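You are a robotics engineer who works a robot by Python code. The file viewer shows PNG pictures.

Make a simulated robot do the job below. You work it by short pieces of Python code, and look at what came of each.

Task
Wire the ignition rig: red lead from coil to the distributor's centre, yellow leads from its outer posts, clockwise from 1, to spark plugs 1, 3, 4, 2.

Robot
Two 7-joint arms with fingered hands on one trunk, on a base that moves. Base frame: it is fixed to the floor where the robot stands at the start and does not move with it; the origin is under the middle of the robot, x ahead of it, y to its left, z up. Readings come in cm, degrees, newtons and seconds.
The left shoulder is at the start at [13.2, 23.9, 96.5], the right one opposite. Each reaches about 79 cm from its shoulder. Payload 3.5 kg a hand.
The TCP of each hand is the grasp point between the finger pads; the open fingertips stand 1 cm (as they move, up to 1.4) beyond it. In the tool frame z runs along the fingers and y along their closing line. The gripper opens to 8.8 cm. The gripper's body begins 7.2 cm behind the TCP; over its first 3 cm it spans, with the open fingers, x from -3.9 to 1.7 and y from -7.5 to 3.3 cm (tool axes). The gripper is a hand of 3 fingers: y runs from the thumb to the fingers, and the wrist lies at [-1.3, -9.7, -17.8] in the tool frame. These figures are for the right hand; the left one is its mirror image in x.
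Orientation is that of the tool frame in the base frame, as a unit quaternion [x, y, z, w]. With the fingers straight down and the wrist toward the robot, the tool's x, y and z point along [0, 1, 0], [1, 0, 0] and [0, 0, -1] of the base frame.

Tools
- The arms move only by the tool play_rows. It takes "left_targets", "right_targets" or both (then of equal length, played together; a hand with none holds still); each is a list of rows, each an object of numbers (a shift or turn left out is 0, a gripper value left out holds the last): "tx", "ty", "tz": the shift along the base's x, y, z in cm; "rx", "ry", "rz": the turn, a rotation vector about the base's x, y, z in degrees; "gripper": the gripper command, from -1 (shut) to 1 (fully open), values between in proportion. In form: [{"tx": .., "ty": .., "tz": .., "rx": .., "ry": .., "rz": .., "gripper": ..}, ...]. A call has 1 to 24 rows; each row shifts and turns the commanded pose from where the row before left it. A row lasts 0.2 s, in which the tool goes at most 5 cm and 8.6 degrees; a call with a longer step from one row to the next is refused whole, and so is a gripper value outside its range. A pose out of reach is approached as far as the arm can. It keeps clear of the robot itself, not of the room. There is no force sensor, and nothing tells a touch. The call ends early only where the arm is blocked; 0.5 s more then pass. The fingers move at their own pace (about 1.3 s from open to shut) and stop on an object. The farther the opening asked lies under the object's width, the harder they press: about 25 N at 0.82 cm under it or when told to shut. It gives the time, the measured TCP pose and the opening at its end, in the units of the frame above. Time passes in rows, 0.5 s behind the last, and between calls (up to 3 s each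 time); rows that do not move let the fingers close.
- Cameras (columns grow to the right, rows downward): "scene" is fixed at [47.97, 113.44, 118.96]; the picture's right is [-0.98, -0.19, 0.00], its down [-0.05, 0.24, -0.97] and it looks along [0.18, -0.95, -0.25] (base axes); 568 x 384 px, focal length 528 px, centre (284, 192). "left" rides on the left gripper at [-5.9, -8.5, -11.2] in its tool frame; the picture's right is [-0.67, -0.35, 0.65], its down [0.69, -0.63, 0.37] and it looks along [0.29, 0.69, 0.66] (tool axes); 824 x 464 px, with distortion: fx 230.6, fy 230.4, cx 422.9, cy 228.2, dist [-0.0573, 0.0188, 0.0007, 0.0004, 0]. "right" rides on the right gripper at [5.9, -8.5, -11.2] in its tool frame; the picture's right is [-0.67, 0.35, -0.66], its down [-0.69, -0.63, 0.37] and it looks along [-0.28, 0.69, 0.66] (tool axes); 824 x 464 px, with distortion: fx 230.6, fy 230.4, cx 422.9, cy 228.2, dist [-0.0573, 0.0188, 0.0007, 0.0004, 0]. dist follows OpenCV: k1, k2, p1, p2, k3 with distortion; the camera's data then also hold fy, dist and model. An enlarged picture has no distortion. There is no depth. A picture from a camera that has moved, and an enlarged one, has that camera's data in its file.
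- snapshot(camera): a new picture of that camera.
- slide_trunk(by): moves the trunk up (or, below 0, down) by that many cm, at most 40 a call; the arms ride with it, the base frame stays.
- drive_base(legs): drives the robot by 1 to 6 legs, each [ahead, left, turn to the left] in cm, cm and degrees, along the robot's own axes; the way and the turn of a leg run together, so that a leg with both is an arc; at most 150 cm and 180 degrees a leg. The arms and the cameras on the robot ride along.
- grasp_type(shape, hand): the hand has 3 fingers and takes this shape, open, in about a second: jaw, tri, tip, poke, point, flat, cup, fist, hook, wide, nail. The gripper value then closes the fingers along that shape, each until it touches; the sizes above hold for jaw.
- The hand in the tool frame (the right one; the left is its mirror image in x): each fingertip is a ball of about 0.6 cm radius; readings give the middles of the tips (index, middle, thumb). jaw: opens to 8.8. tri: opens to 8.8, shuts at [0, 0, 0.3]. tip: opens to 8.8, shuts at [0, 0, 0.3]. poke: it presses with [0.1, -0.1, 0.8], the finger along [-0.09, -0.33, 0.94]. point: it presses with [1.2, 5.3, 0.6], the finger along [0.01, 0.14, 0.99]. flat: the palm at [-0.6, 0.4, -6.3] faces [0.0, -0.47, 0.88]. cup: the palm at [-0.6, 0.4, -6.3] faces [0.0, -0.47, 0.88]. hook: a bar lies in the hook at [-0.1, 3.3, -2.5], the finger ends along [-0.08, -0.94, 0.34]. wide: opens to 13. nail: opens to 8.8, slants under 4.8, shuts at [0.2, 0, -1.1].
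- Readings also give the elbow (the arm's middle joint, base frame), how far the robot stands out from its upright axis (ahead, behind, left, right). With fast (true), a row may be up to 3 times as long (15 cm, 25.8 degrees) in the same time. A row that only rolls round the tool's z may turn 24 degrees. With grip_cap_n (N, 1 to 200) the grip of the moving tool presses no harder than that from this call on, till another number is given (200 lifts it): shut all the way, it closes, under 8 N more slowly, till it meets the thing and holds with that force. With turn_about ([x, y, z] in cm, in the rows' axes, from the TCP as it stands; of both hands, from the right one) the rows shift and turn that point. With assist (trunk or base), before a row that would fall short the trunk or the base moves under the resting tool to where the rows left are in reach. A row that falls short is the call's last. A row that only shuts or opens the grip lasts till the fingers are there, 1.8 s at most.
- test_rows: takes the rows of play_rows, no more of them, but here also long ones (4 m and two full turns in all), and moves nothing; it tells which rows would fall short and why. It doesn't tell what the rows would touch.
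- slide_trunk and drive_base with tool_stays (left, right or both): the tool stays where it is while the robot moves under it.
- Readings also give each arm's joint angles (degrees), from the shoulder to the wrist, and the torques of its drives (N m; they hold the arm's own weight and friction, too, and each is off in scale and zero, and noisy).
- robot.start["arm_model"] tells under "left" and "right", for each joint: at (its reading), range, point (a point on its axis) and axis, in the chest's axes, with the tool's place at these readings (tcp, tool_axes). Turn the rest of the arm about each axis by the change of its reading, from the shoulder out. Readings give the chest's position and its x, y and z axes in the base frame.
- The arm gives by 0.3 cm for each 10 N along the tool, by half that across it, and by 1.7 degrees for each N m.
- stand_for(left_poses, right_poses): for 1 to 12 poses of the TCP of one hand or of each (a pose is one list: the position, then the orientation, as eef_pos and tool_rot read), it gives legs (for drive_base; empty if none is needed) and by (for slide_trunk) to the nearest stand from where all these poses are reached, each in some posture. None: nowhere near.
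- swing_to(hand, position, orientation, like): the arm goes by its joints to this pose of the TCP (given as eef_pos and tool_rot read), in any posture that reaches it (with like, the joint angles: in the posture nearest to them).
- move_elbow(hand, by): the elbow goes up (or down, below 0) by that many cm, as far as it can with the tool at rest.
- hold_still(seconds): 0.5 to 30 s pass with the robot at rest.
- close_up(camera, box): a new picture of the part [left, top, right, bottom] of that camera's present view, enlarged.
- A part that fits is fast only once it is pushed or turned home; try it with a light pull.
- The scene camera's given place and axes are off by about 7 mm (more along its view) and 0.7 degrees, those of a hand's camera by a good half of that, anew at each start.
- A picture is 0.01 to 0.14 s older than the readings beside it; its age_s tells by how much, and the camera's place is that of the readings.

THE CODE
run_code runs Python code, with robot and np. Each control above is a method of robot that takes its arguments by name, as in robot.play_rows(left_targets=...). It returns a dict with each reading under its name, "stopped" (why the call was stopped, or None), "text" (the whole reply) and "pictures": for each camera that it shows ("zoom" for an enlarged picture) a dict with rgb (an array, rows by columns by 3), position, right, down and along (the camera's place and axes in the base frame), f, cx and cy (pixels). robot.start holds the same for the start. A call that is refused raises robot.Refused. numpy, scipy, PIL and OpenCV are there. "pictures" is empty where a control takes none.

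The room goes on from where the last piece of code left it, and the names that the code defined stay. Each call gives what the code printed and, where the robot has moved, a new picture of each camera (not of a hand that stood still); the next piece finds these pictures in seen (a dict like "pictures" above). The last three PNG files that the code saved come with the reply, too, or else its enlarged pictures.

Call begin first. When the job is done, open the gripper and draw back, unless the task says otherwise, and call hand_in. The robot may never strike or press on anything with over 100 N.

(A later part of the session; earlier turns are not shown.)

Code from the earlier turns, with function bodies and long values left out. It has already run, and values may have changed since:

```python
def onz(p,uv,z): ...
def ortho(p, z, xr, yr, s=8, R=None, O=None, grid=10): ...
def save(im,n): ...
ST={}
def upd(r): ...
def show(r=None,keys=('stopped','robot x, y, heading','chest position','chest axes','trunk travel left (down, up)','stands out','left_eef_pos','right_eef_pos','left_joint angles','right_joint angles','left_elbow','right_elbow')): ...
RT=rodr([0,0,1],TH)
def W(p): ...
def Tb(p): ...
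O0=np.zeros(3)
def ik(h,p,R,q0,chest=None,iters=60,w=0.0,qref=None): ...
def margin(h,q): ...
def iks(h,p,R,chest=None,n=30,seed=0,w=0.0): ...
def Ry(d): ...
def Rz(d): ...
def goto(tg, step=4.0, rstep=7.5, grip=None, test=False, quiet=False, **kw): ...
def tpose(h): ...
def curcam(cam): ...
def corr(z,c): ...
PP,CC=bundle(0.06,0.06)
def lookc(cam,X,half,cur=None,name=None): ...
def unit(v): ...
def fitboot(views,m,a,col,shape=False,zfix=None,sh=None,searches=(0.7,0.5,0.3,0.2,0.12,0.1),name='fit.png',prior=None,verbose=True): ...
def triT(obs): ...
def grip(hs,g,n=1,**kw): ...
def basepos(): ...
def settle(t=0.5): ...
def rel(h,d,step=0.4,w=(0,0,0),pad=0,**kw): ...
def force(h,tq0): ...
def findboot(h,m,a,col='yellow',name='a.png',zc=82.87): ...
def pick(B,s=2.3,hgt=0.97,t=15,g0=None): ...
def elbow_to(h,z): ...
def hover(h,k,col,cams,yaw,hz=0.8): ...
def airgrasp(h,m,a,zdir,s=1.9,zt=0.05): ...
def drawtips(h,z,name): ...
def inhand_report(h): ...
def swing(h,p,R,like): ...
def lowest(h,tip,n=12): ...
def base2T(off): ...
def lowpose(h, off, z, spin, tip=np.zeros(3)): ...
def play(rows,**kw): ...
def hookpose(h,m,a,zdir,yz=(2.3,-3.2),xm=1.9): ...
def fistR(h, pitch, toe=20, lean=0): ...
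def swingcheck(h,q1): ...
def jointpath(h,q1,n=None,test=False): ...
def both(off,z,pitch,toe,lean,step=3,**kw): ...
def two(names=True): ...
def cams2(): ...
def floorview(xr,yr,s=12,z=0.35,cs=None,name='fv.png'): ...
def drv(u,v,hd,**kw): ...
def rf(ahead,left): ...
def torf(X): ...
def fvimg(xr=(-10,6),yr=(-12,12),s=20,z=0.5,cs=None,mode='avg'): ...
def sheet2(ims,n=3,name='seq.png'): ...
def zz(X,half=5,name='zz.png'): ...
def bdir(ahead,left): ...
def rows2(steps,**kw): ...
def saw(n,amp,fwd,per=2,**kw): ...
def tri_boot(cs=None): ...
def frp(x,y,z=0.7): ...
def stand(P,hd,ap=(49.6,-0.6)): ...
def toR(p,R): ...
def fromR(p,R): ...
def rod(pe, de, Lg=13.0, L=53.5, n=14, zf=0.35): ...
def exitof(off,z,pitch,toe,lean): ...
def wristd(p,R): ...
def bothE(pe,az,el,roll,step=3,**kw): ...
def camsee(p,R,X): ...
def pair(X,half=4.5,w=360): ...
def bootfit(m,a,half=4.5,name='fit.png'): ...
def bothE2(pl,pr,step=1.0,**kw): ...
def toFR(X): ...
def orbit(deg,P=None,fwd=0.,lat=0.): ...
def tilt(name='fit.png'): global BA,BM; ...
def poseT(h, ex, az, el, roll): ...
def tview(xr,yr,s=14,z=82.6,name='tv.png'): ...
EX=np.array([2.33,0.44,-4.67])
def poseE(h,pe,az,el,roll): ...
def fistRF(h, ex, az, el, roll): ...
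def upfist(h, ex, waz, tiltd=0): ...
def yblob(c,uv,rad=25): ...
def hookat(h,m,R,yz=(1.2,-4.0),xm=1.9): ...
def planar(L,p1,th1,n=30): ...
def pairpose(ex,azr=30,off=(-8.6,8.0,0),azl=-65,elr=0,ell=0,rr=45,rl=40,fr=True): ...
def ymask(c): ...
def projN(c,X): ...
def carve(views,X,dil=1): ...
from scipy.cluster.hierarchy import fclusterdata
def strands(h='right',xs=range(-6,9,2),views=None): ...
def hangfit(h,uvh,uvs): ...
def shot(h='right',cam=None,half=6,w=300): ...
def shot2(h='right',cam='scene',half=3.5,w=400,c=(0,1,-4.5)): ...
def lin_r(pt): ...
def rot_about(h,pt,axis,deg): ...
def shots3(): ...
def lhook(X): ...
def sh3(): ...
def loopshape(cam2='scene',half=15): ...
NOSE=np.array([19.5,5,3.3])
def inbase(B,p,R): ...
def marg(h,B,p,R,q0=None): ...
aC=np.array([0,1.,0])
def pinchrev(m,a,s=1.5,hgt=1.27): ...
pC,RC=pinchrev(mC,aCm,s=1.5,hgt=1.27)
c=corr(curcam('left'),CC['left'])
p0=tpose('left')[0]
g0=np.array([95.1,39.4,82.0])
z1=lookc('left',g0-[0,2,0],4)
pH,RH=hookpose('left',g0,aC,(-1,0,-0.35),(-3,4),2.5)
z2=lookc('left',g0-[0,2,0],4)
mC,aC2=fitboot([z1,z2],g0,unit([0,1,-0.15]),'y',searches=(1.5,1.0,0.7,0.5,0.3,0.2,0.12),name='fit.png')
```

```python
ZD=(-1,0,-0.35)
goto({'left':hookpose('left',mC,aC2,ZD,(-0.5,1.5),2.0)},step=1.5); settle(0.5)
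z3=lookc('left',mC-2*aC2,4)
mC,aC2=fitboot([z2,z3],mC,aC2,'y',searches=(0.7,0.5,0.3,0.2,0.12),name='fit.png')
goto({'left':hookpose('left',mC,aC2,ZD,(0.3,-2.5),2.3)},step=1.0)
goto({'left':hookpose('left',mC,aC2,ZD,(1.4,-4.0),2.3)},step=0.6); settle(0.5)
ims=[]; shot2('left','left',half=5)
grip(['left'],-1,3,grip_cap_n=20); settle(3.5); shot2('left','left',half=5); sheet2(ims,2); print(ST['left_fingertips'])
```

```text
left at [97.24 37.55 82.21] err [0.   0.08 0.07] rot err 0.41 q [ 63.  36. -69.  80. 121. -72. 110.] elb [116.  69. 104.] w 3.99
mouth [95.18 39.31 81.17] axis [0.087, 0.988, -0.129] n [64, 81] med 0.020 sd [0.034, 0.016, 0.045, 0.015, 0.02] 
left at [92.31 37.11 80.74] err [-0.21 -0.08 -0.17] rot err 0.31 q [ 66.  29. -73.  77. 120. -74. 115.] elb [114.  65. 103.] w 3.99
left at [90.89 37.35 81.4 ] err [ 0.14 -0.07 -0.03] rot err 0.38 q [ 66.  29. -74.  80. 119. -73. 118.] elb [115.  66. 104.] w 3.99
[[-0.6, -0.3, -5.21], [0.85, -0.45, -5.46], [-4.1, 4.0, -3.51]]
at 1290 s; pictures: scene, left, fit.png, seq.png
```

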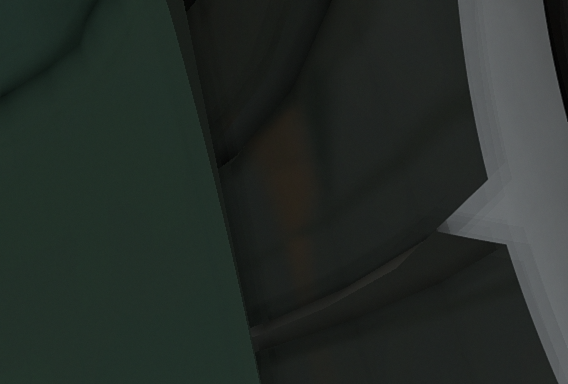

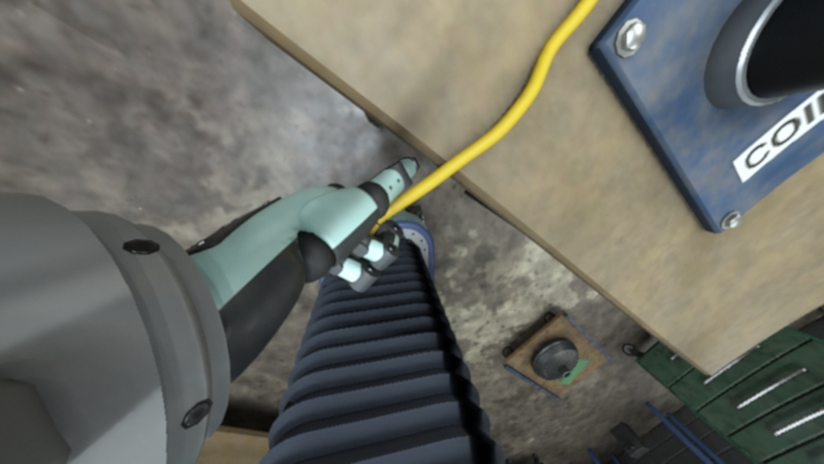

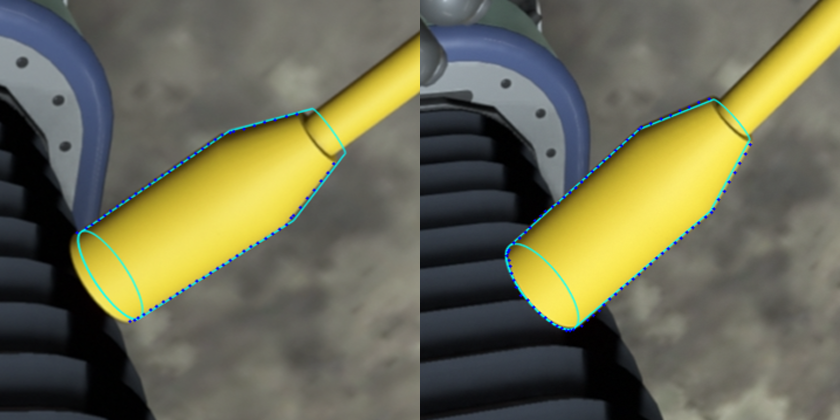

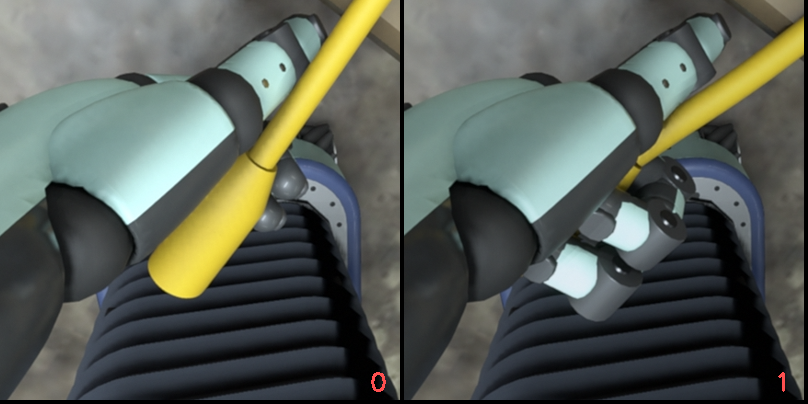

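```python
p,R=tpose('left'); exl=p+R@(EX*[-1,1,1]); print(exl)
t1_=poseT('left',[96,38,95],-90,-10,30); t2_=poseT('left',[96,40,118],-90,-10,-10); t3_=poseT('left',[96,42,142],-90,0,-70)
for t_ in [t1_,t2_,t3_]:
    q,e,pts=ik('left',W(t_[0]),RT@t_[1],ST['left_joint angles'],w=0.3); print(q.round(),round(e,2),round(margin('left',q)))
for az,el,ro in [(-90,-20,-40),(-90,-40,-60),(-90,-40,0),(-90,-60,30),(-90,-60,-30),(-90,0,-110)]:
    t_=poseT('left',[96,42,140],az,el,ro); s_=iks('left',W(t_[0]),RT@t_[1],n=12,w=0.3); print(az,el,ro,[(round(a),b.round().astype(int).tolist()) for a,b,c in s_[:1]])
```

```text
[95.23 34.81 82.86]
[ 85.  39. -80.  91. 145. -85. 140.] 0.0 19
[ 138.   40. -101.   94.  163. -108.  157.] 2.73 1
[ 169.   27. -118.   82.  163. -139.  158.] 3.99 1
-90 -20 -40 []
-90 -40 -60 []
-90 -40 0 []
-90 -60 30 []
-90 -60 -30 []
-90 0 -110 [(3, [87, -20, -18, 100, -52, -124, 51])]
at 1290 s; pictures: none, as the robot has not moved
```

```python
goto({'left':t1_},step=1.5,rstep=4)
drv(68,90,-52,tool_stays='left')
t2_=poseT('left',[96,42,116],-95,0,-35); t3_=poseT('left',[96,42,128],-110,0,-70)
for t_ in [t2_,t3_]:
    q,e,pts=ik('left',W(t_[0]),RT@t_[1],ST['left_joint angles'],w=0.3); print(q.round(),round(e,2),round(margin('left',q)))
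goto({'left':t2_},test=True)
```

```text
left at [91.6  40.58 94.46] err [0.16 0.1  0.13] rot err 0.32 q [ 83.  39. -76.  92. 144. -88. 143.] elb [118.  65. 113.] w 0.01
base [ 68.7  85.4 -51.9] None
[ 138.   21. -108.   77.  144. -104.  152.] 0.0 20
[ 150.   22. -110.   85.  123. -112.  149.] 0.0 20
every row is in reach
left fingertips at the last pose, as now bent (base frame): [[70.1, 78.4, 116.7], [69.6, 79.8, 117.1], [75.2, 76.4, 114.4]]
at 1296 s; pictures: scene, right, left
```

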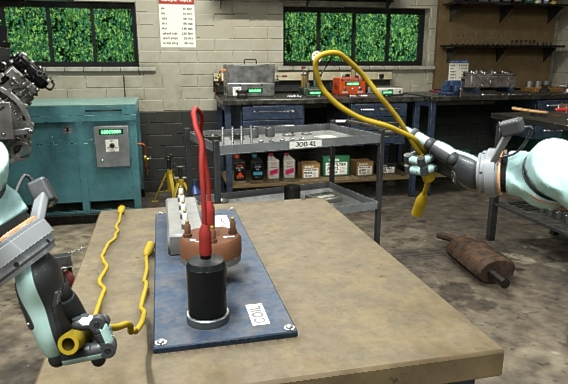

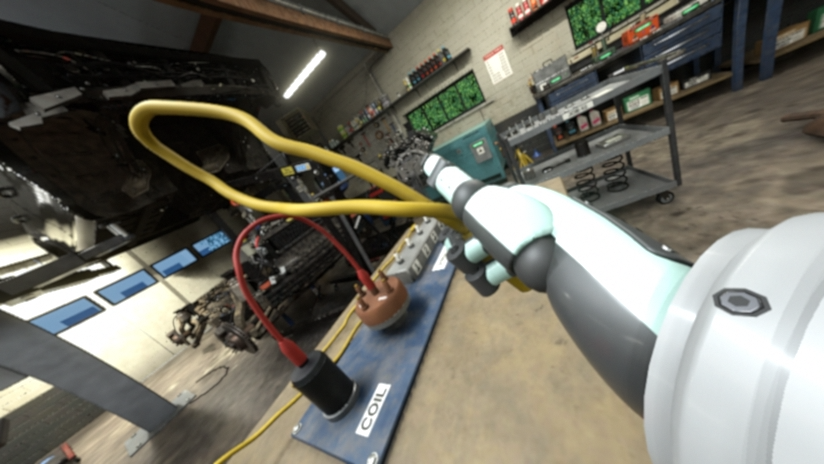

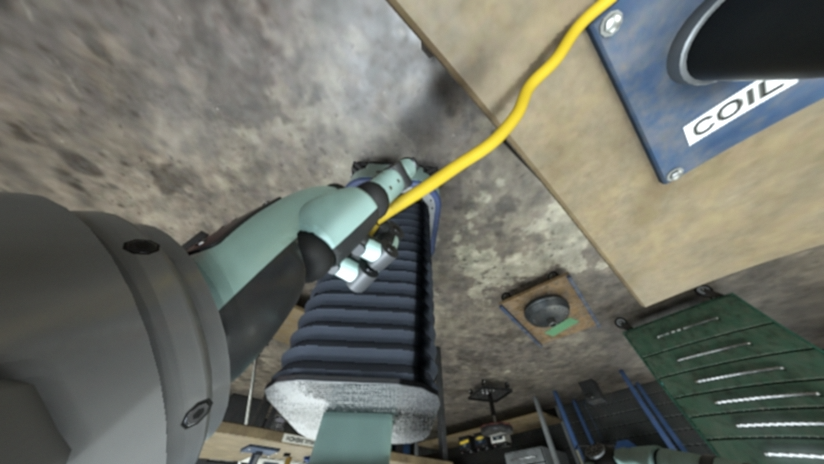

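```python
t2_=poseT('left',[97,41,116],-92,0,-35); t3_=poseT('left',[98,41,128],-100,0,-70)
goto({'left':t2_},step=1.5,rstep=4); goto({'left':t3_},step=1.2,rstep=4)
r=upd(robot.slide_trunk(by=8)); r=upd(robot.slide_trunk(by=8)); settle(2); show()
```

```text
left at [ 96.04  43.51 111.27] err [-0.1   0.15 -0.13] rot err 0.36 q [ 127.   22.  -93.   74.  140. -121.  164.] elb [103.  70. 133.] w 0.01
left at [100.29  42.8  123.9 ] err [ 0.05 -0.17  0.2 ] rot err 0.50 q [ 143.   20. -103.   75.  129. -131.  158.] elb [ 97.  72. 139.] w 0.01
stopped None
robot x, y, heading [28.95, 105.73, -28.4]
chest position [26.57, 106.55, 132.52]
chest axes [[0.8803, -0.4744, -0.0104], [0.4744, 0.8803, 0.0013], [0.0085, -0.0061, 0.9999]]
trunk travel left (down, up) [-39.9, 5.5]
stands out [57.7, 25.8, 30.4, 64.2]
left_eef_pos [74.91, 79.29, 139.97]
right_eef_pos [45.93, 37.53, 119.05]
left_joint angles [142.0, 11.5, -119.2, 65.5, 129.4, -109.3, 141.7]
right_joint angles [-4.9, 50.8, 25.0, 92.1, 112.4, -36.7, 36.0]
left_elbow [53.81, 104.74, 155.96]
right_elbow [7.64, 62.65, 114.31]
at 1309 s; pictures: scene, right, left
```

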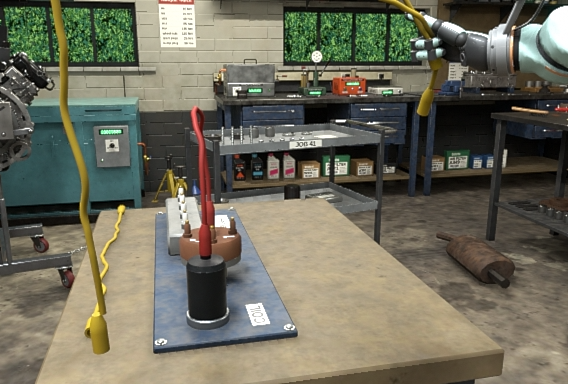

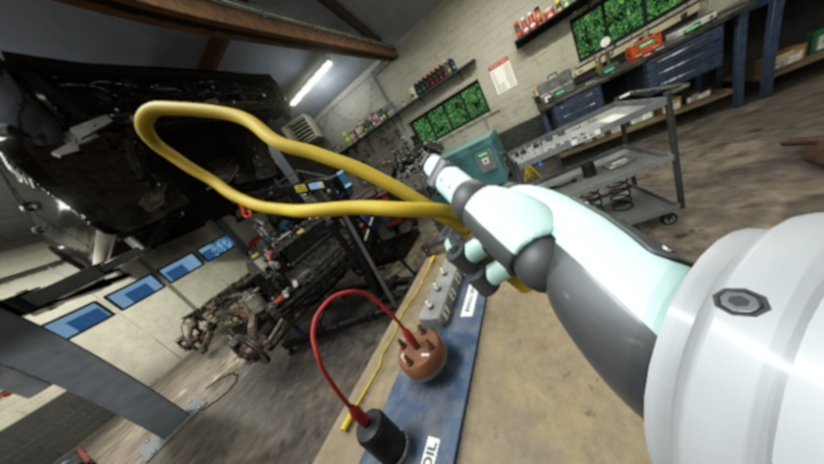

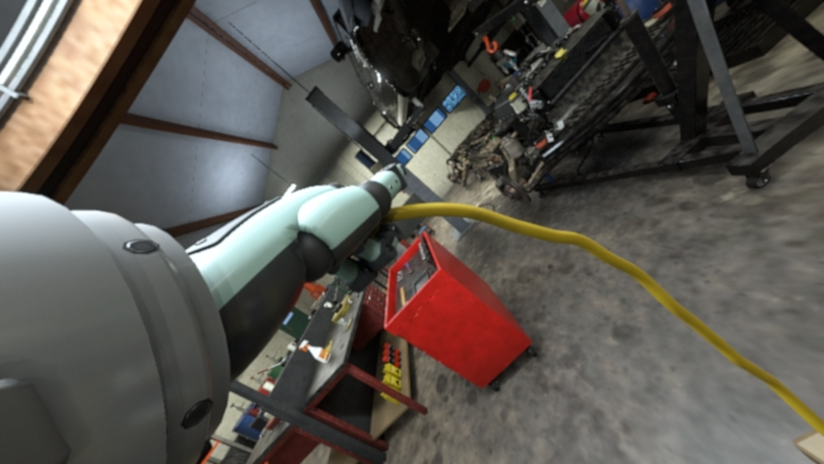

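```python
drv(14,84,-52)
r=upd(robot.slide_trunk(by=-16))
tL=fistRF('left',[52,6,112],-90,-15,-25)
goto({'left':tL},test=True)
goto({'left':tL},step=2.5,rstep=5)
```

```text
base [ 13.5  83.4 -52.3] None
every row is in reach
left fingertips at the last pose, as now bent (base frame): [[28.0, 63.6, 113.1], [28.5, 64.7, 113.8], [30.8, 60.1, 109.6]]
left at [ 51.83  49.21 108.03] err [ 0.1  -0.12 -0.36] rot err 0.44 q [ 128.   44. -107.   95.  126.  -91.   95.] elb [ 56.  76. 135.] w 0.01
at 1322 s; pictures: scene, right, left
```

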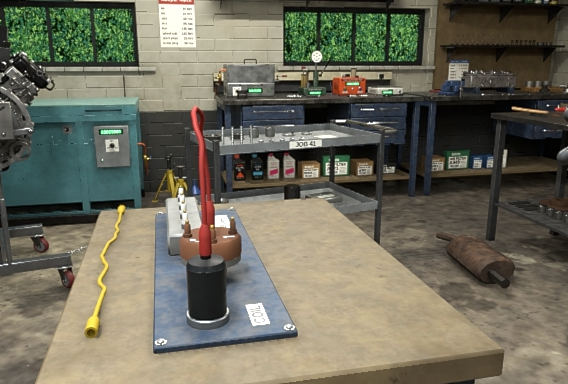

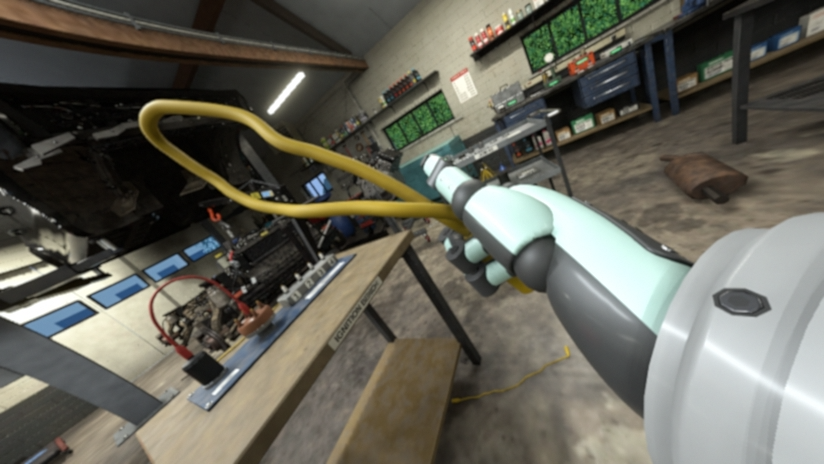

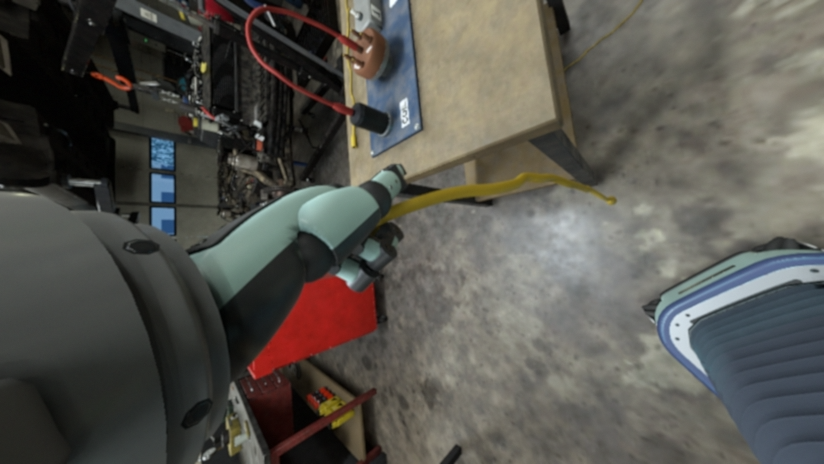

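```python
jointpath('right',[30,35,0,100,100,-65,55])
drv(6,78,-90); drv(4,20,-90)
drv(-26,6,-90)
cs=cams2()
im=np.array(ortho(cs['left'],0,(-120,100),(-190,0),4,R=RT,O=O0,grid=20)); save(im,'fv.png')
```

```text
end [ 34.13  29.39 102.45] dist other [61, 58, 54, 50, 47, 43, 39, 35, 31, 27]
right [31.9, 49.2, -13.7, 99.9, 106.4, -47.0, 49.7] [-9.16 40.05 99.19]
base [  6.3  77.8 -89.3] None
base [  4.2  19.1 -90.2] None
base [-25.6   6.5 -89.3] None
at 1344 s; pictures: scene, right, left, fv.png
```

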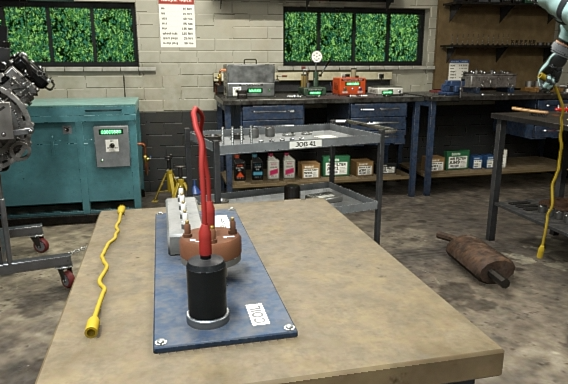

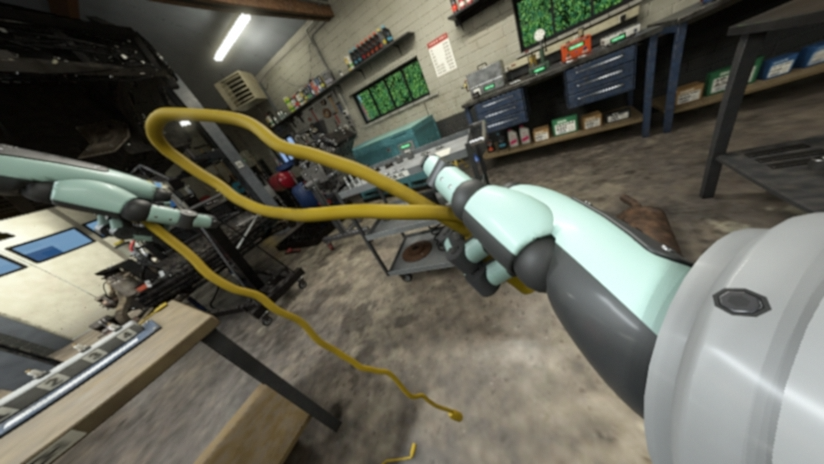

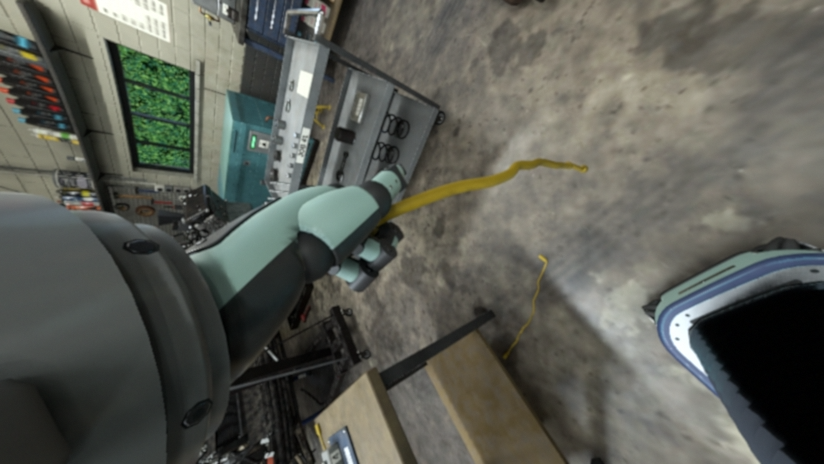

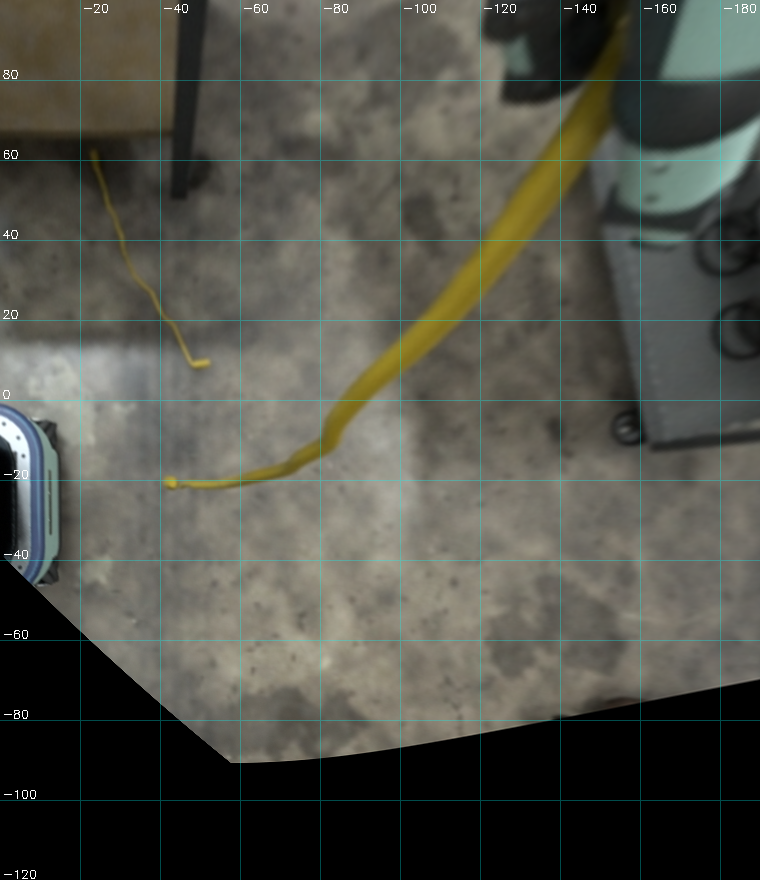

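```python
drv(-27,4,0); drv(-28,-94,0); drv(-28,-95,95); drv(-1,-95,95)
cs=cams2()
im=np.array(ortho(cs['left'],0.5,(-20,40),(-75,-25),12,R=RT,O=O0,grid=5)); save(im,'fv.png')
```

```text
base [-27.5   3.7  -0.4] None
base [-27.5 -93.    0.2] None
base [-27.9 -95.   95. ] None
base [ -1.2 -94.8  95.2] None
at 1363 s; pictures: scene, right, left, fv.png
```

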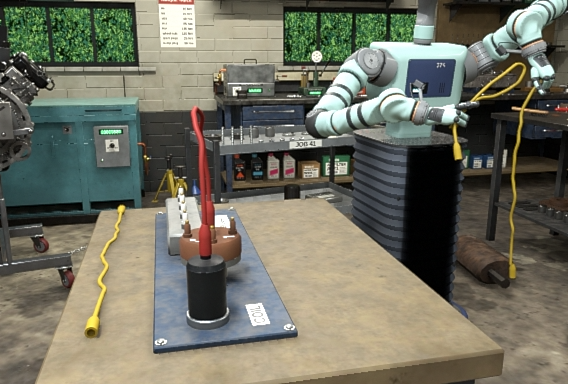

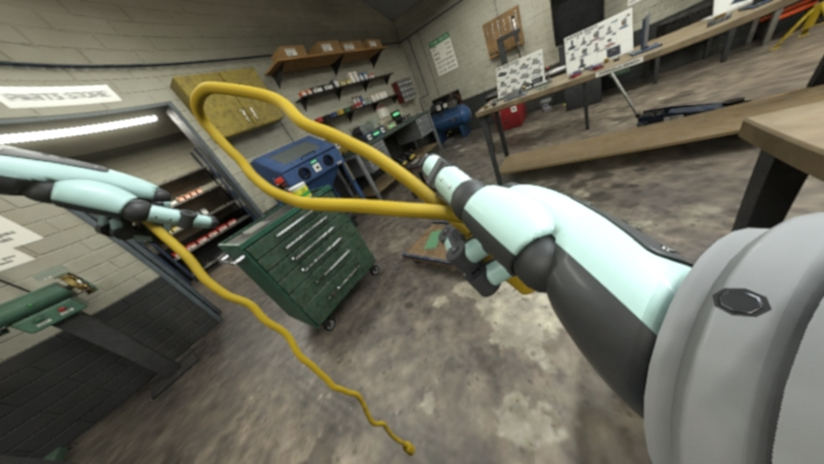

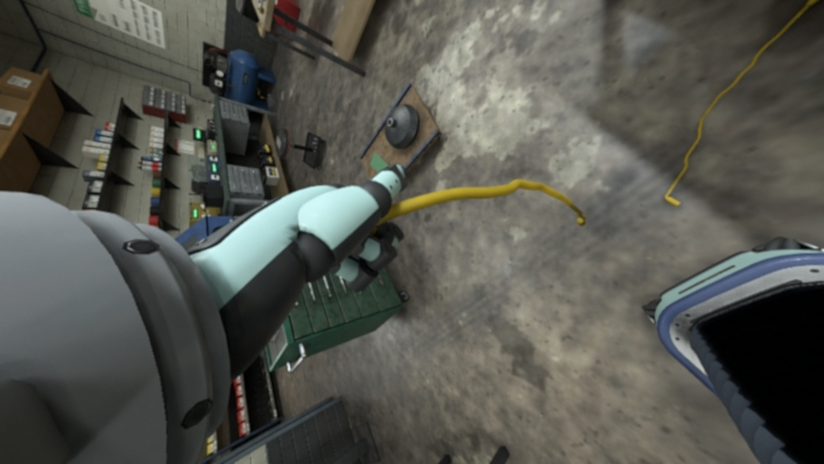

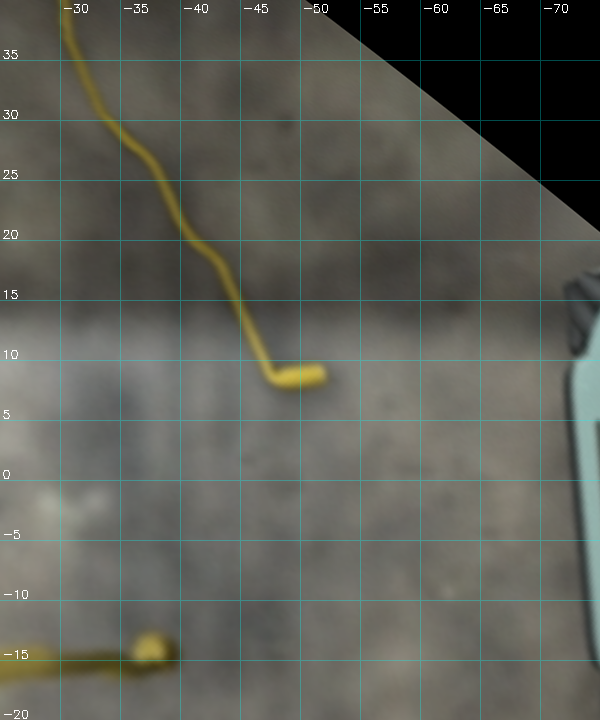

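```python
aT=unit(np.array([17.2,4.6,8.0])); lT=np.array([-0.44,0.06,0.9]); lT=unit(lT-aT*(aT@lT)); nT_=np.cross(aT,lT); print(aT,lT,nT_)
def ringR(side=45,lean=0,yaw=0):
    a=np.array([0,np.sin(np.radians(side)),-np.cos(np.radians(side))]); n=np.array([-1.,0,0]); l=np.cross(n,a)
    return Rz(yaw)@Ry(-lean)@np.c_[a,l,n]@np.c_[aT,lT,nT_].T
def ringpose(P,side=45,lean=0,yaw=0,pt=None):
    R=ringR(side,lean,yaw); return fromR(np.array(P,float)-R@(NOSE if pt is None else pt),R)
print(Ry(10)@np.array([0,0,-1.]))
for side in [35,45]:
    R=ringR(side); wr_=R@(np.array([-1.3,-9.7,-17.8])-NOSE); print(side,'wrist',wr_.round(1),'cam',(R@(np.array([5.9,-8.5,-11.2])-NOSE)).round(1),'thumb',(R@(np.array([4,4.1,-3.5])-NOSE)).round(1),'fist',(R@(EX-NOSE)).round(1))
t_=ringpose([42,-14,62],40)
for s_ in iks('right',W(t_[0]),RT@t_[1],n=20,w=0.3)[:6]: print(round(s_[0]),s_[1].round())
goto({'right':t_},test=True)
```

```text
[0.88 0.24 0.41] [-0.43  0.06  0.9 ] [ 0.19 -0.97  0.16]
[-0.17  0.   -0.98]
35 wrist [-7.1 -8.6 31.1] cam [-8.3 -5.6 21.8] thumb [  3.1 -10.   13.3] fist [  0.  -11.2  15.9]
45 wrist [ -7.1 -13.9  29.2] cam [-8.3 -9.3 20.5] thumb [  3.1 -12.2  11.4] fist [  0.  -13.8  13.8]
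33 [   6.   16.   -8.  111.   24. -100.   28.]
33 [   7.   21.  -12.  111.   27. -101.   33.]
33 [   7.   21.  -12.  111.   28. -101.   34.]
33 [  10.   32.  -21.  111.   34. -101.   45.]
32 [ 35.  60. -61. 112.  47. -91.  79.]
32 [ 36.  60. -62. 112.  47. -91.  79.]
every row is in reach
right fingertips at the last pose, as now bent (base frame): [[41.2, -37.2, 78.4], [42.2, -36.6, 79.3], [37.2, -36.0, 74.4]]
at 1367 s; pictures: scene
```

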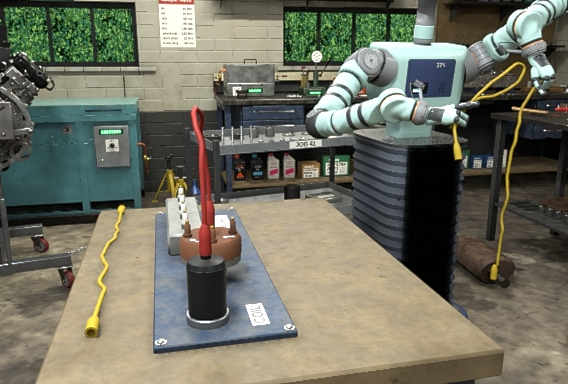

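```python
goto({'right':ringpose([42,-14,55],40)},step=3,rstep=6)
r=upd(robot.slide_trunk(by=-24)); show()
goto({'left':fistRF('left',[50,14,78],-90,-25,-25),'right':ringpose([40,-14,12],40)},test=True)
```

```text
right at [ 25.8  -50.92  66.83] err [ 0.22 -0.01  0.07] rot err 0.23 q [ 21.  46. -48. 100.  32. -84.  64.] elb [ 41. -76.  95.] w 0.0
stopped None
robot x, y, heading [36.68, -87.45, 118.7]
chest position [30.61, -76.07, 88.48]
chest axes [[-0.414, 0.7518, -0.5133], [-0.8761, -0.4821, 0.0005], [-0.2471, 0.4499, 0.8582]]
trunk travel left (down, up) [-0.1, 45.4]
stands out [56.5, 25.2, 38.7, 45.7]
left_eef_pos [4.54, -47.86, 84.24]
right_eef_pos [44.01, -36.28, 42.97]
left_joint angles [166.9, 57.1, -107.7, 116.9, 139.3, -101.7, 112.3]
right_joint angles [7.9, 30.5, -12.1, 128.1, 22.2, -96.4, 42.7]
left_elbow [-9.59, -69.07, 110.54]
right_elbow [66.13, -60.6, 60.64]
every row is in reach
left fingertips at the last pose, as now bent (base frame): [[-0.4, -51.1, 79.4], [-1.5, -51.7, 80.3], [-1.3, -46.9, 75.6]]
right fingertips at the last pose, as now bent (base frame): [[41.9, -39.0, 28.1], [42.9, -38.5, 29.0], [38.0, -37.9, 24.2]]
at 1375 s; pictures: scene, right, left
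```

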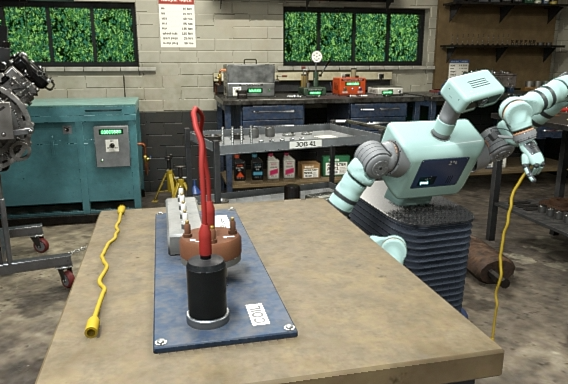

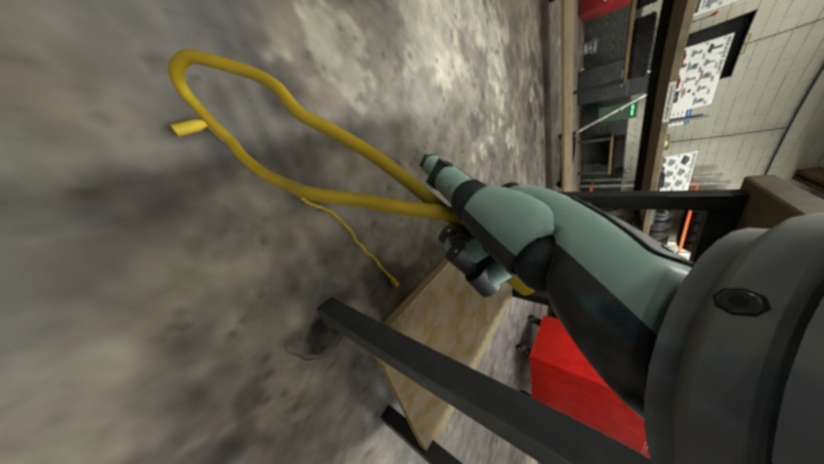

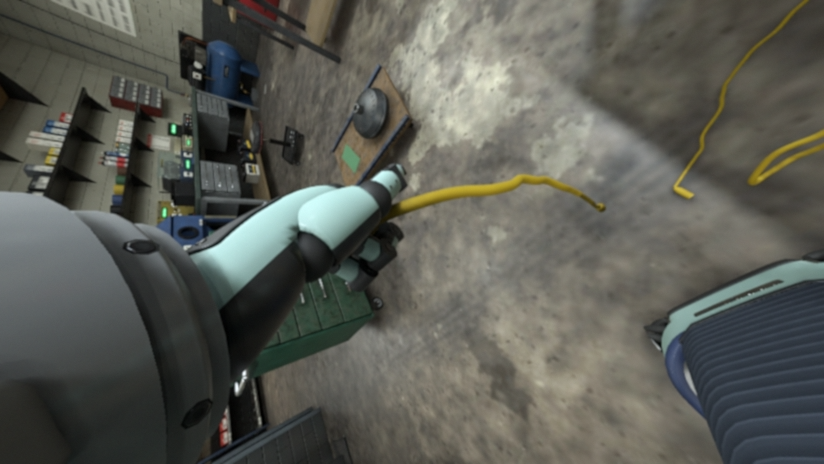

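```python
goto({'left':fistRF('left',[50,10,72],-90,-25,-25),'right':ringpose([37,-14,10],40)},step=2.5); settle(3)
def ring3d(half=12,box=None,step=0.2,show_=True):
    p,R=tpose('right'); c0=p+R@NOSE
    views=[lookc('right',p+R@np.array([13,3,1.]),9),lookc('left',p+R@np.array([13,3,1.]),half)]
    g=np.mgrid[8:24:step,-6:10:step,-8:12:step].reshape(3,-1).T
    K=carve(views,g@R.T+p,dil=0); Kr=np.array([np.r_[torf(k),k[2]] for k in K[::3]])
    if show_:
        for z in np.arange(np.floor(Kr[:,2].min()*2)/2,Kr[:,2].min()+9,1.0):
            k=Kr[np.abs(Kr[:,2]-z-0.25)<0.15]
            if len(k)>1:
                lab=fclusterdata(k,0.6,criterion='distance'); print(z+0.25,[(np.round(k[lab==l].mean(0)[:2],1).tolist(),int((lab==l).sum())) for l in set(lab)])
        hh=max(v['rgb'].shape[0] for v in views); save(np.hstack([v['rgb'] for v in views]),'z.png')
    return Kr
Kr=ring3d()
```

```text
left at [-19.41 -47.78  68.76] err [ 0.09  0.23 -0.27] rot err 0.29 q [ 145.   53. -110.  131.  116. -105.  133.] elb [-37. -53. 102.] w 0.01
right at [ 25.97 -55.94  21.69] err [-0.04 -0.06 -0.07] rot err 0.14 q [ 12.  25. -27.  83. -13. -53.  54.] elb [ 33. -81.  59.] w 0.0
Traceback (most recent call last):
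  File "code230", line 15, in <module>
    Kr=ring3d()
  File "code230", line 9, in ring3d
    for z in np.arange(np.floor(Kr[:,2].min()*2)/2,Kr[:,2].min()+9,1.0):
                                ~~^^^^^
IndexError: too many indices for array: array is 1-dimensional, but 2 were indexed
at 1384 s; pictures: scene, right, left, 2277_zoom.png, 2279_zoom.png
```

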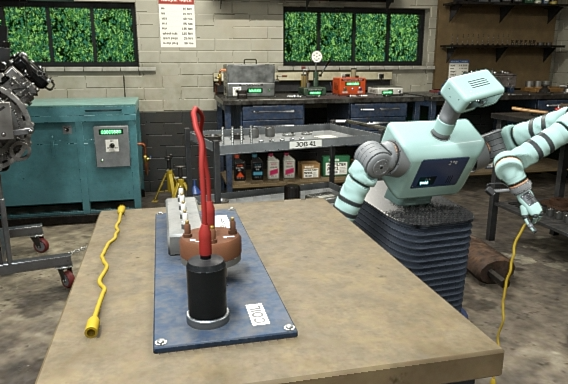

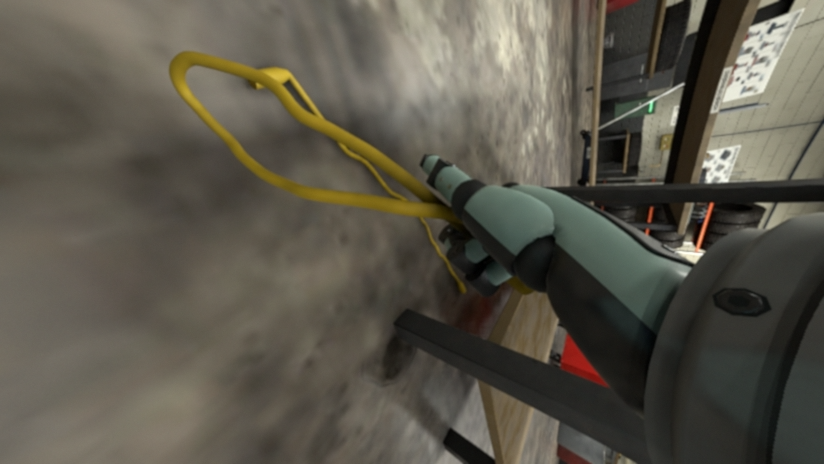

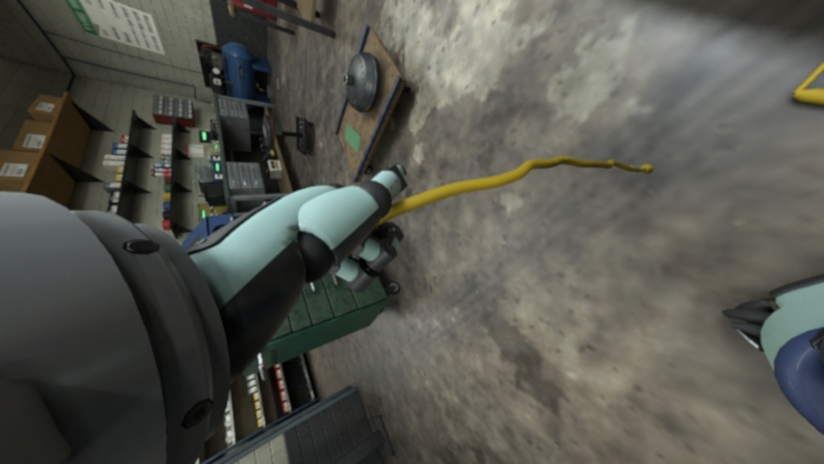

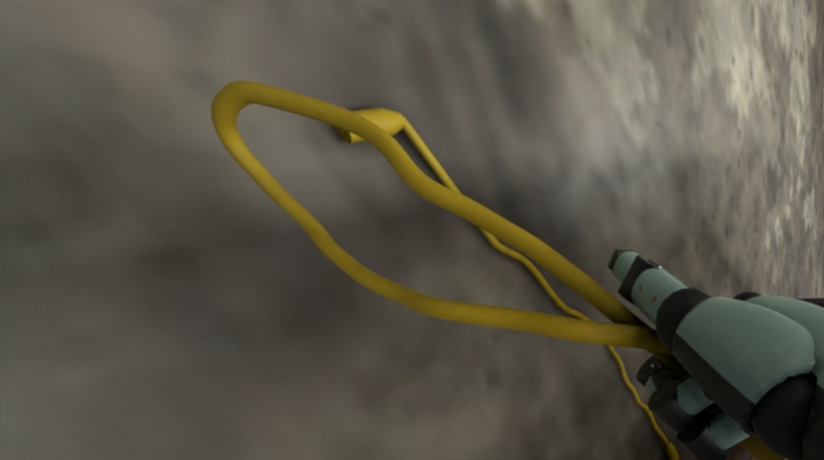

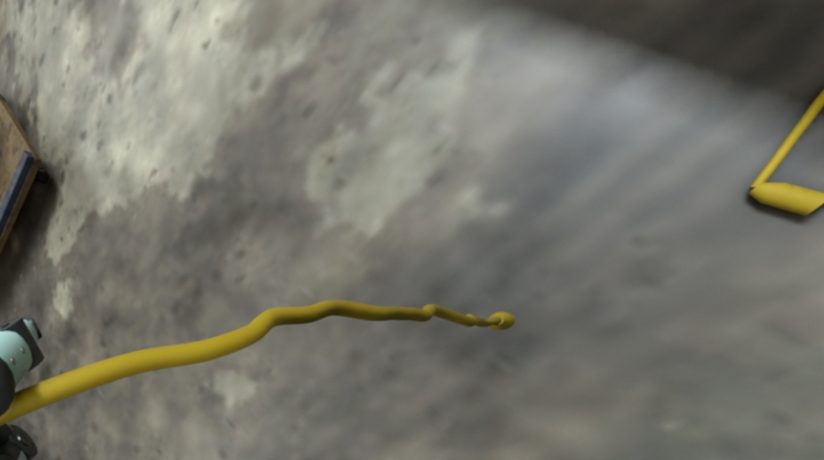

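```python
def R3(X): return np.r_[torf(X),X[2]]
def T3(P): return fromR(np.array(P,float),np.eye(3))[0]
c=corr(curcam('left'),CC['left'])
for z in [13,16,19]: print(z,R3(Tb(onz(c,(648,168),z))).round(1))
print('mouth',R3(np.array([8.8,-52,0.85])).round(1))
goto({'left':fistRF('left',[46,-3,70],-90,-20,-20)},step=1.5); settle(6)
```

```text
13 [50.2  4.1 13. ]
16 [49.9  4.  16. ]
19 [49.6  4.  19. ]
mouth [ 41.7 -13.9   0.8]
left at [ -5.69 -51.32  66.72] err [ 0.14 -0.16 -0.13] rot err 0.36 q [ 144.   30. -103.  117.  126. -100.  141.] elb [-25. -50. 100.] w 0.01
at 1395 s; pictures: scene, left
```

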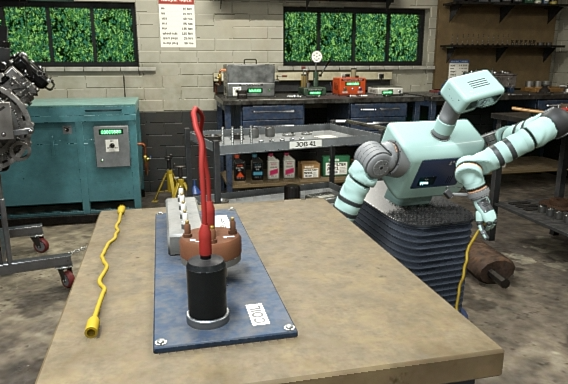

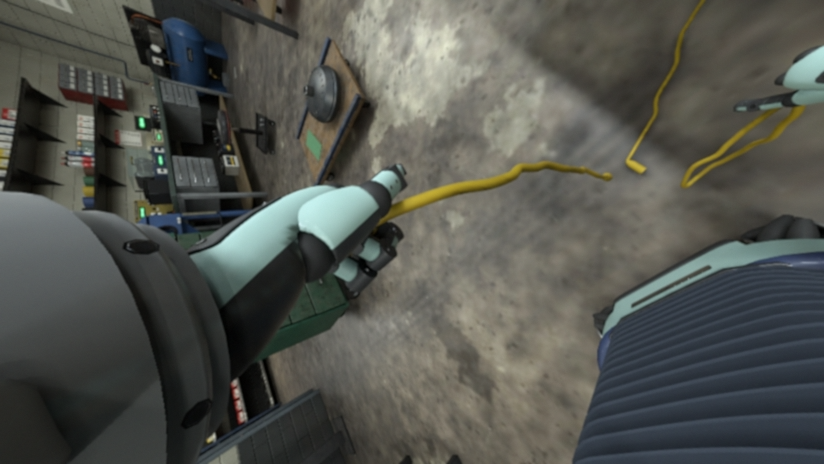

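```python
Kr=ring3d(half=9)
print('nominal nose',R3(tpose('right')[0]+tpose('right')[1]@NOSE))
```

```text
3.25 [([35.2, -16.7], 2), ([35.9, -18.7], 19)]
4.25 [([35.9, -21.6], 2), ([35.6, -18.5], 50)]
5.25 [([34.9, -16.3], 10), ([35.5, -17.8], 2), ([35.8, -19.1], 4), ([35.8, -20.9], 18)]
6.25 [([35.7, -21.4], 20), ([34.7, -15.6], 11), ([34.4, -17.0], 3)]
7.25 [([35.6, -21.9], 20), ([36.1, -23.6], 1), ([34.7, -20.1], 3), ([34.4, -16.8], 31)]
8.25 [([34.3, -15.5], 13), ([35.8, -22.6], 32), ([34.5, -18.7], 30)]
9.25 [([36.0, -23.5], 24), ([34.4, -15.3], 6), ([34.2, -16.8], 2), ([34.3, -17.9], 4), ([34.5, -19.8], 14), ([34.5, -21.5], 1)]
10.25 [([34.3, -15.3], 8), ([35.1, -15.0], 1), ([36.2, -24.0], 22), ([34.4, -20.9], 12), ([34.5, -19.5], 1)]
11.25 [([34.8, -15.3], 11), ([34.3, -21.6], 16), ([36.3, -24.3], 19)]
nominal nose [ 36.95 -13.94   9.97]
at 1395 s; pictures: z.png
```

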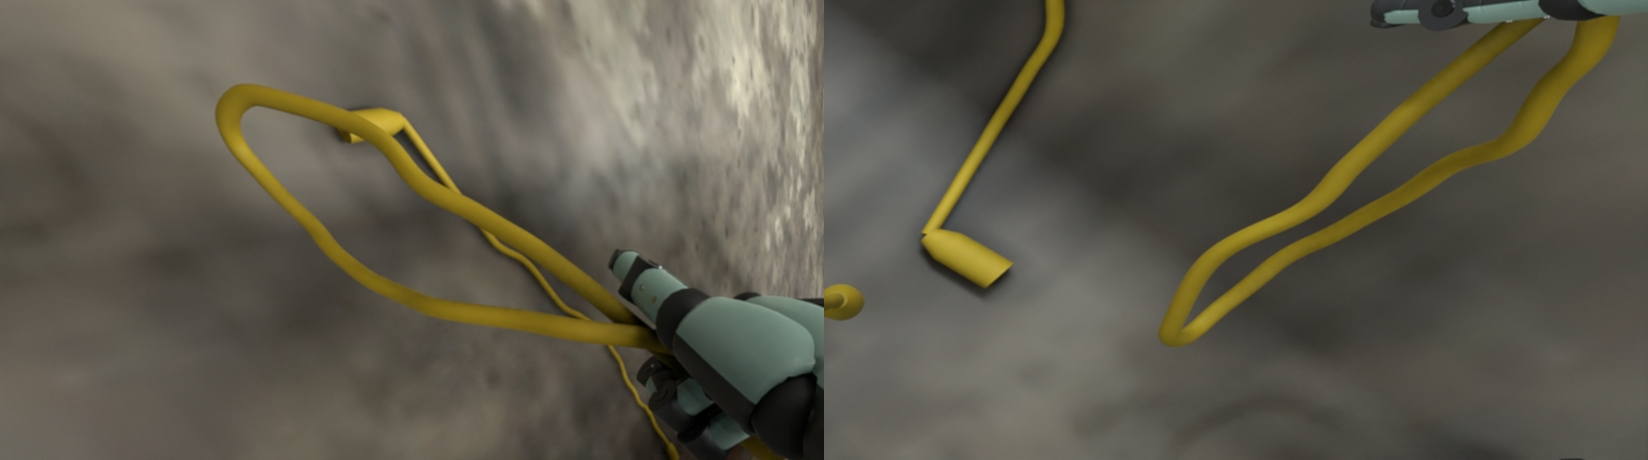

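```python
p,R=tpose('right')
vr_=lookc('right',p+R@np.array([13,3,1.]),9); vl_=lookc('left',p+R@np.array([13,3,1.]),9)
X,e=triT([(vr_,(230,100)),(vl_,(350,333))]); print('tip',R3(X).round(2),e,'tool',((X-p)@R).round(1))
for a_,b_ in [((388,148),(400,243)),((330,250),(462,256))]:
    X,e=triT([(vr_,a_),(vl_,b_)]); print(R3(X).round(2),e,'tool',((X-p)@R).round(1))
X,e=triT([(vr_,(403,120)),(vl_,(105,237))]); print('neck',R3(X).round(2),e)
res,Z=bootfit([8.8,-52,0.85],[0.09,-1,0]); print(R3(res[0]),R3(res[0]-4.23*res[1]))
```

```text
tip [ 34.55 -15.12   9.96] [0.21 0.21] tool [18.9  2.6  4.2]
[ 36.74 -18.28  14.94] [0.04 0.04] tool [13.7  3.2  0.7]
[ 34.71 -20.3    7.73] [0.5 0.5] tool [15.1  2.7  8.3]
neck [ 45.61 -13.93   1.28] [0.12 0.12]
mouth [  8.98 -52.17   0.96] axis [0.128, -0.991, 0.038] n [77, 53] med 0.011 sd [0.003, 0.006, 0.018, 0.002, 0.01] 
[ 41.55 -14.04   0.96] [ 45.78 -13.88   0.8 ]
at 1395 s; pictures: fit.png
```

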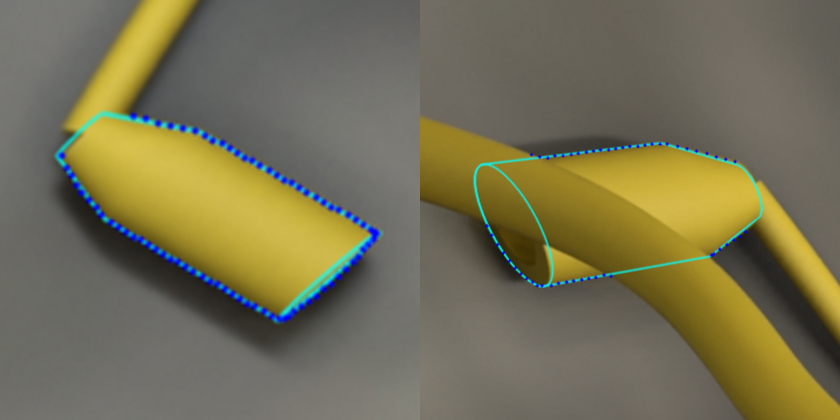

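```python
t_=ringpose([48,-22,42],40)
goto({'right':t_},test=True)
goto({'right':t_},step=3); settle(2)
p,R=tpose('right')
views=[lookc('right',p+R@np.array([13,3,1.]),9),lookc('scene',p+R@np.array([13,3,1.]),12,name='z.png')]
g=np.mgrid[8:24:0.15,-3:8:0.15,-8:12:0.15].reshape(3,-1).T
K=carve(views,g@R.T+p,dil=0); print(len(K))
Kr=(K-(p+R@NOSE))@Rz(basepos()[2])
for y in np.arange(0,-9,-0.5):
    k=Kr[(np.abs(Kr[:,1]-y)<0.1)&(Kr[:,2]<7)]
    if len(k)>1:
        lab=fclusterdata(k,0.5,criterion='distance'); print(y,[(np.round(k[lab==l].mean(0)[[0,2]],2).tolist(),int((lab==l).sum())) for l in set(lab)])
```

```text
every row is in reach
right fingertips at the last pose, as now bent (base frame): [[45.1, -28.1, 58.1], [46.1, -27.5, 59.0], [41.2, -26.9, 54.1]]
right at [ 32.91 -44.04  53.54] err [-0.06  0.17 -0.22] rot err 0.26 q [  17.   45.    6.  132.   56. -112.   45.] elb [ 42. -75.  65.] w 0.0
0
at 1400 s; pictures: scene, right, z.png
```

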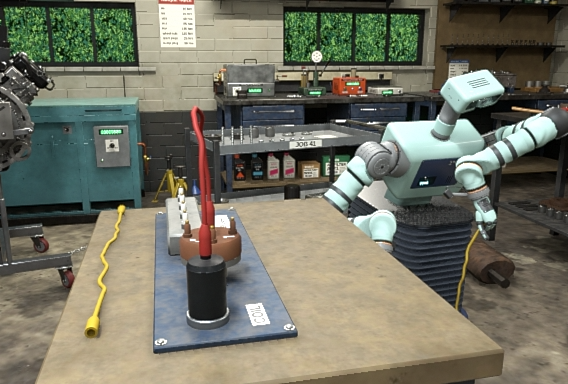

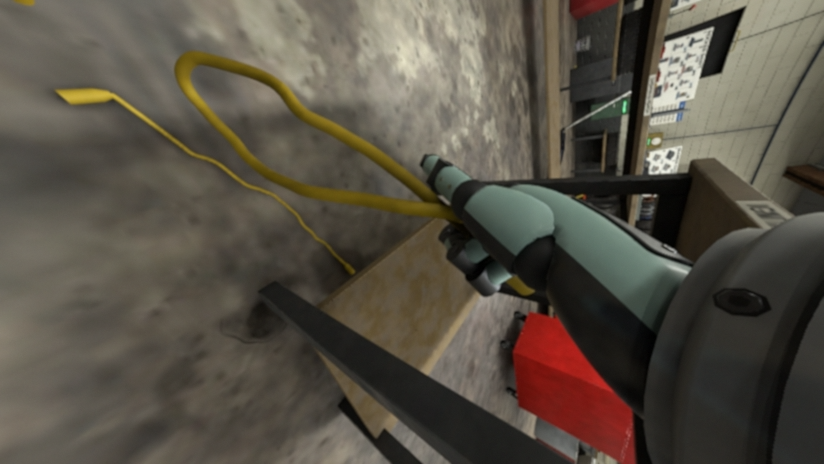

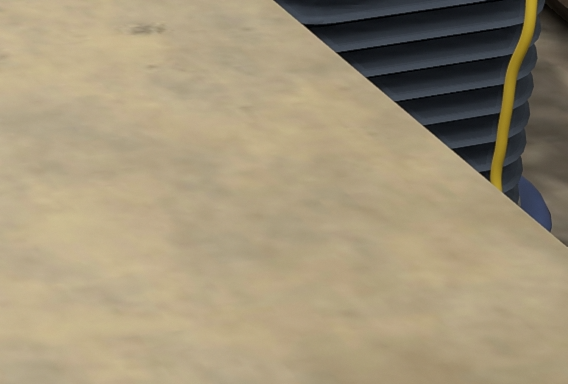

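```python
goto({'right':ringpose([34,-12,20],40),'left':fistRF('left',[42,-3,70],-90,-20,-20)},step=3)
upd(robot.drive_base(legs=[[7.5,0,0]])); print(np.round(basepos(),1))
goto({'right':ringpose([29,-10,8],40)},step=2); settle(4)
p,R=tpose('right')
vr_=lookc('right',p+R@np.array([16,3,3.]),6); vl_=lookc('left',p+R@np.array([16,3,3.]),6)
save(np.hstack([vr_['rgb'],vl_['rgb']]),'z.png')
```

```text
right at [ 24.35 -59.33  31.84] err [ 0.07 -0.28  0.08] rot err 0.14 q [  1.  30. -27. 112.  -4. -74.  53.] elb [ 36. -86.  62.] w 0.0
left at [ -5.54 -55.    66.94] err [-0.07  0.14  0.09] rot err 0.41 q [ 146.   28. -102.  122.  128.  -99.  146.] elb [-23. -51. 101.] w 0.01
[ -1.7 -86.9  95.4]
right at [ 22.3  -56.25  19.79] err [ 0.18 -0.01  0.03] rot err 0.23 q [  6.  22. -34.  81. -27. -54.  68.] elb [ 31. -77.  59.] w 0.0
at 1411 s; pictures: scene, right, left, z.png
```

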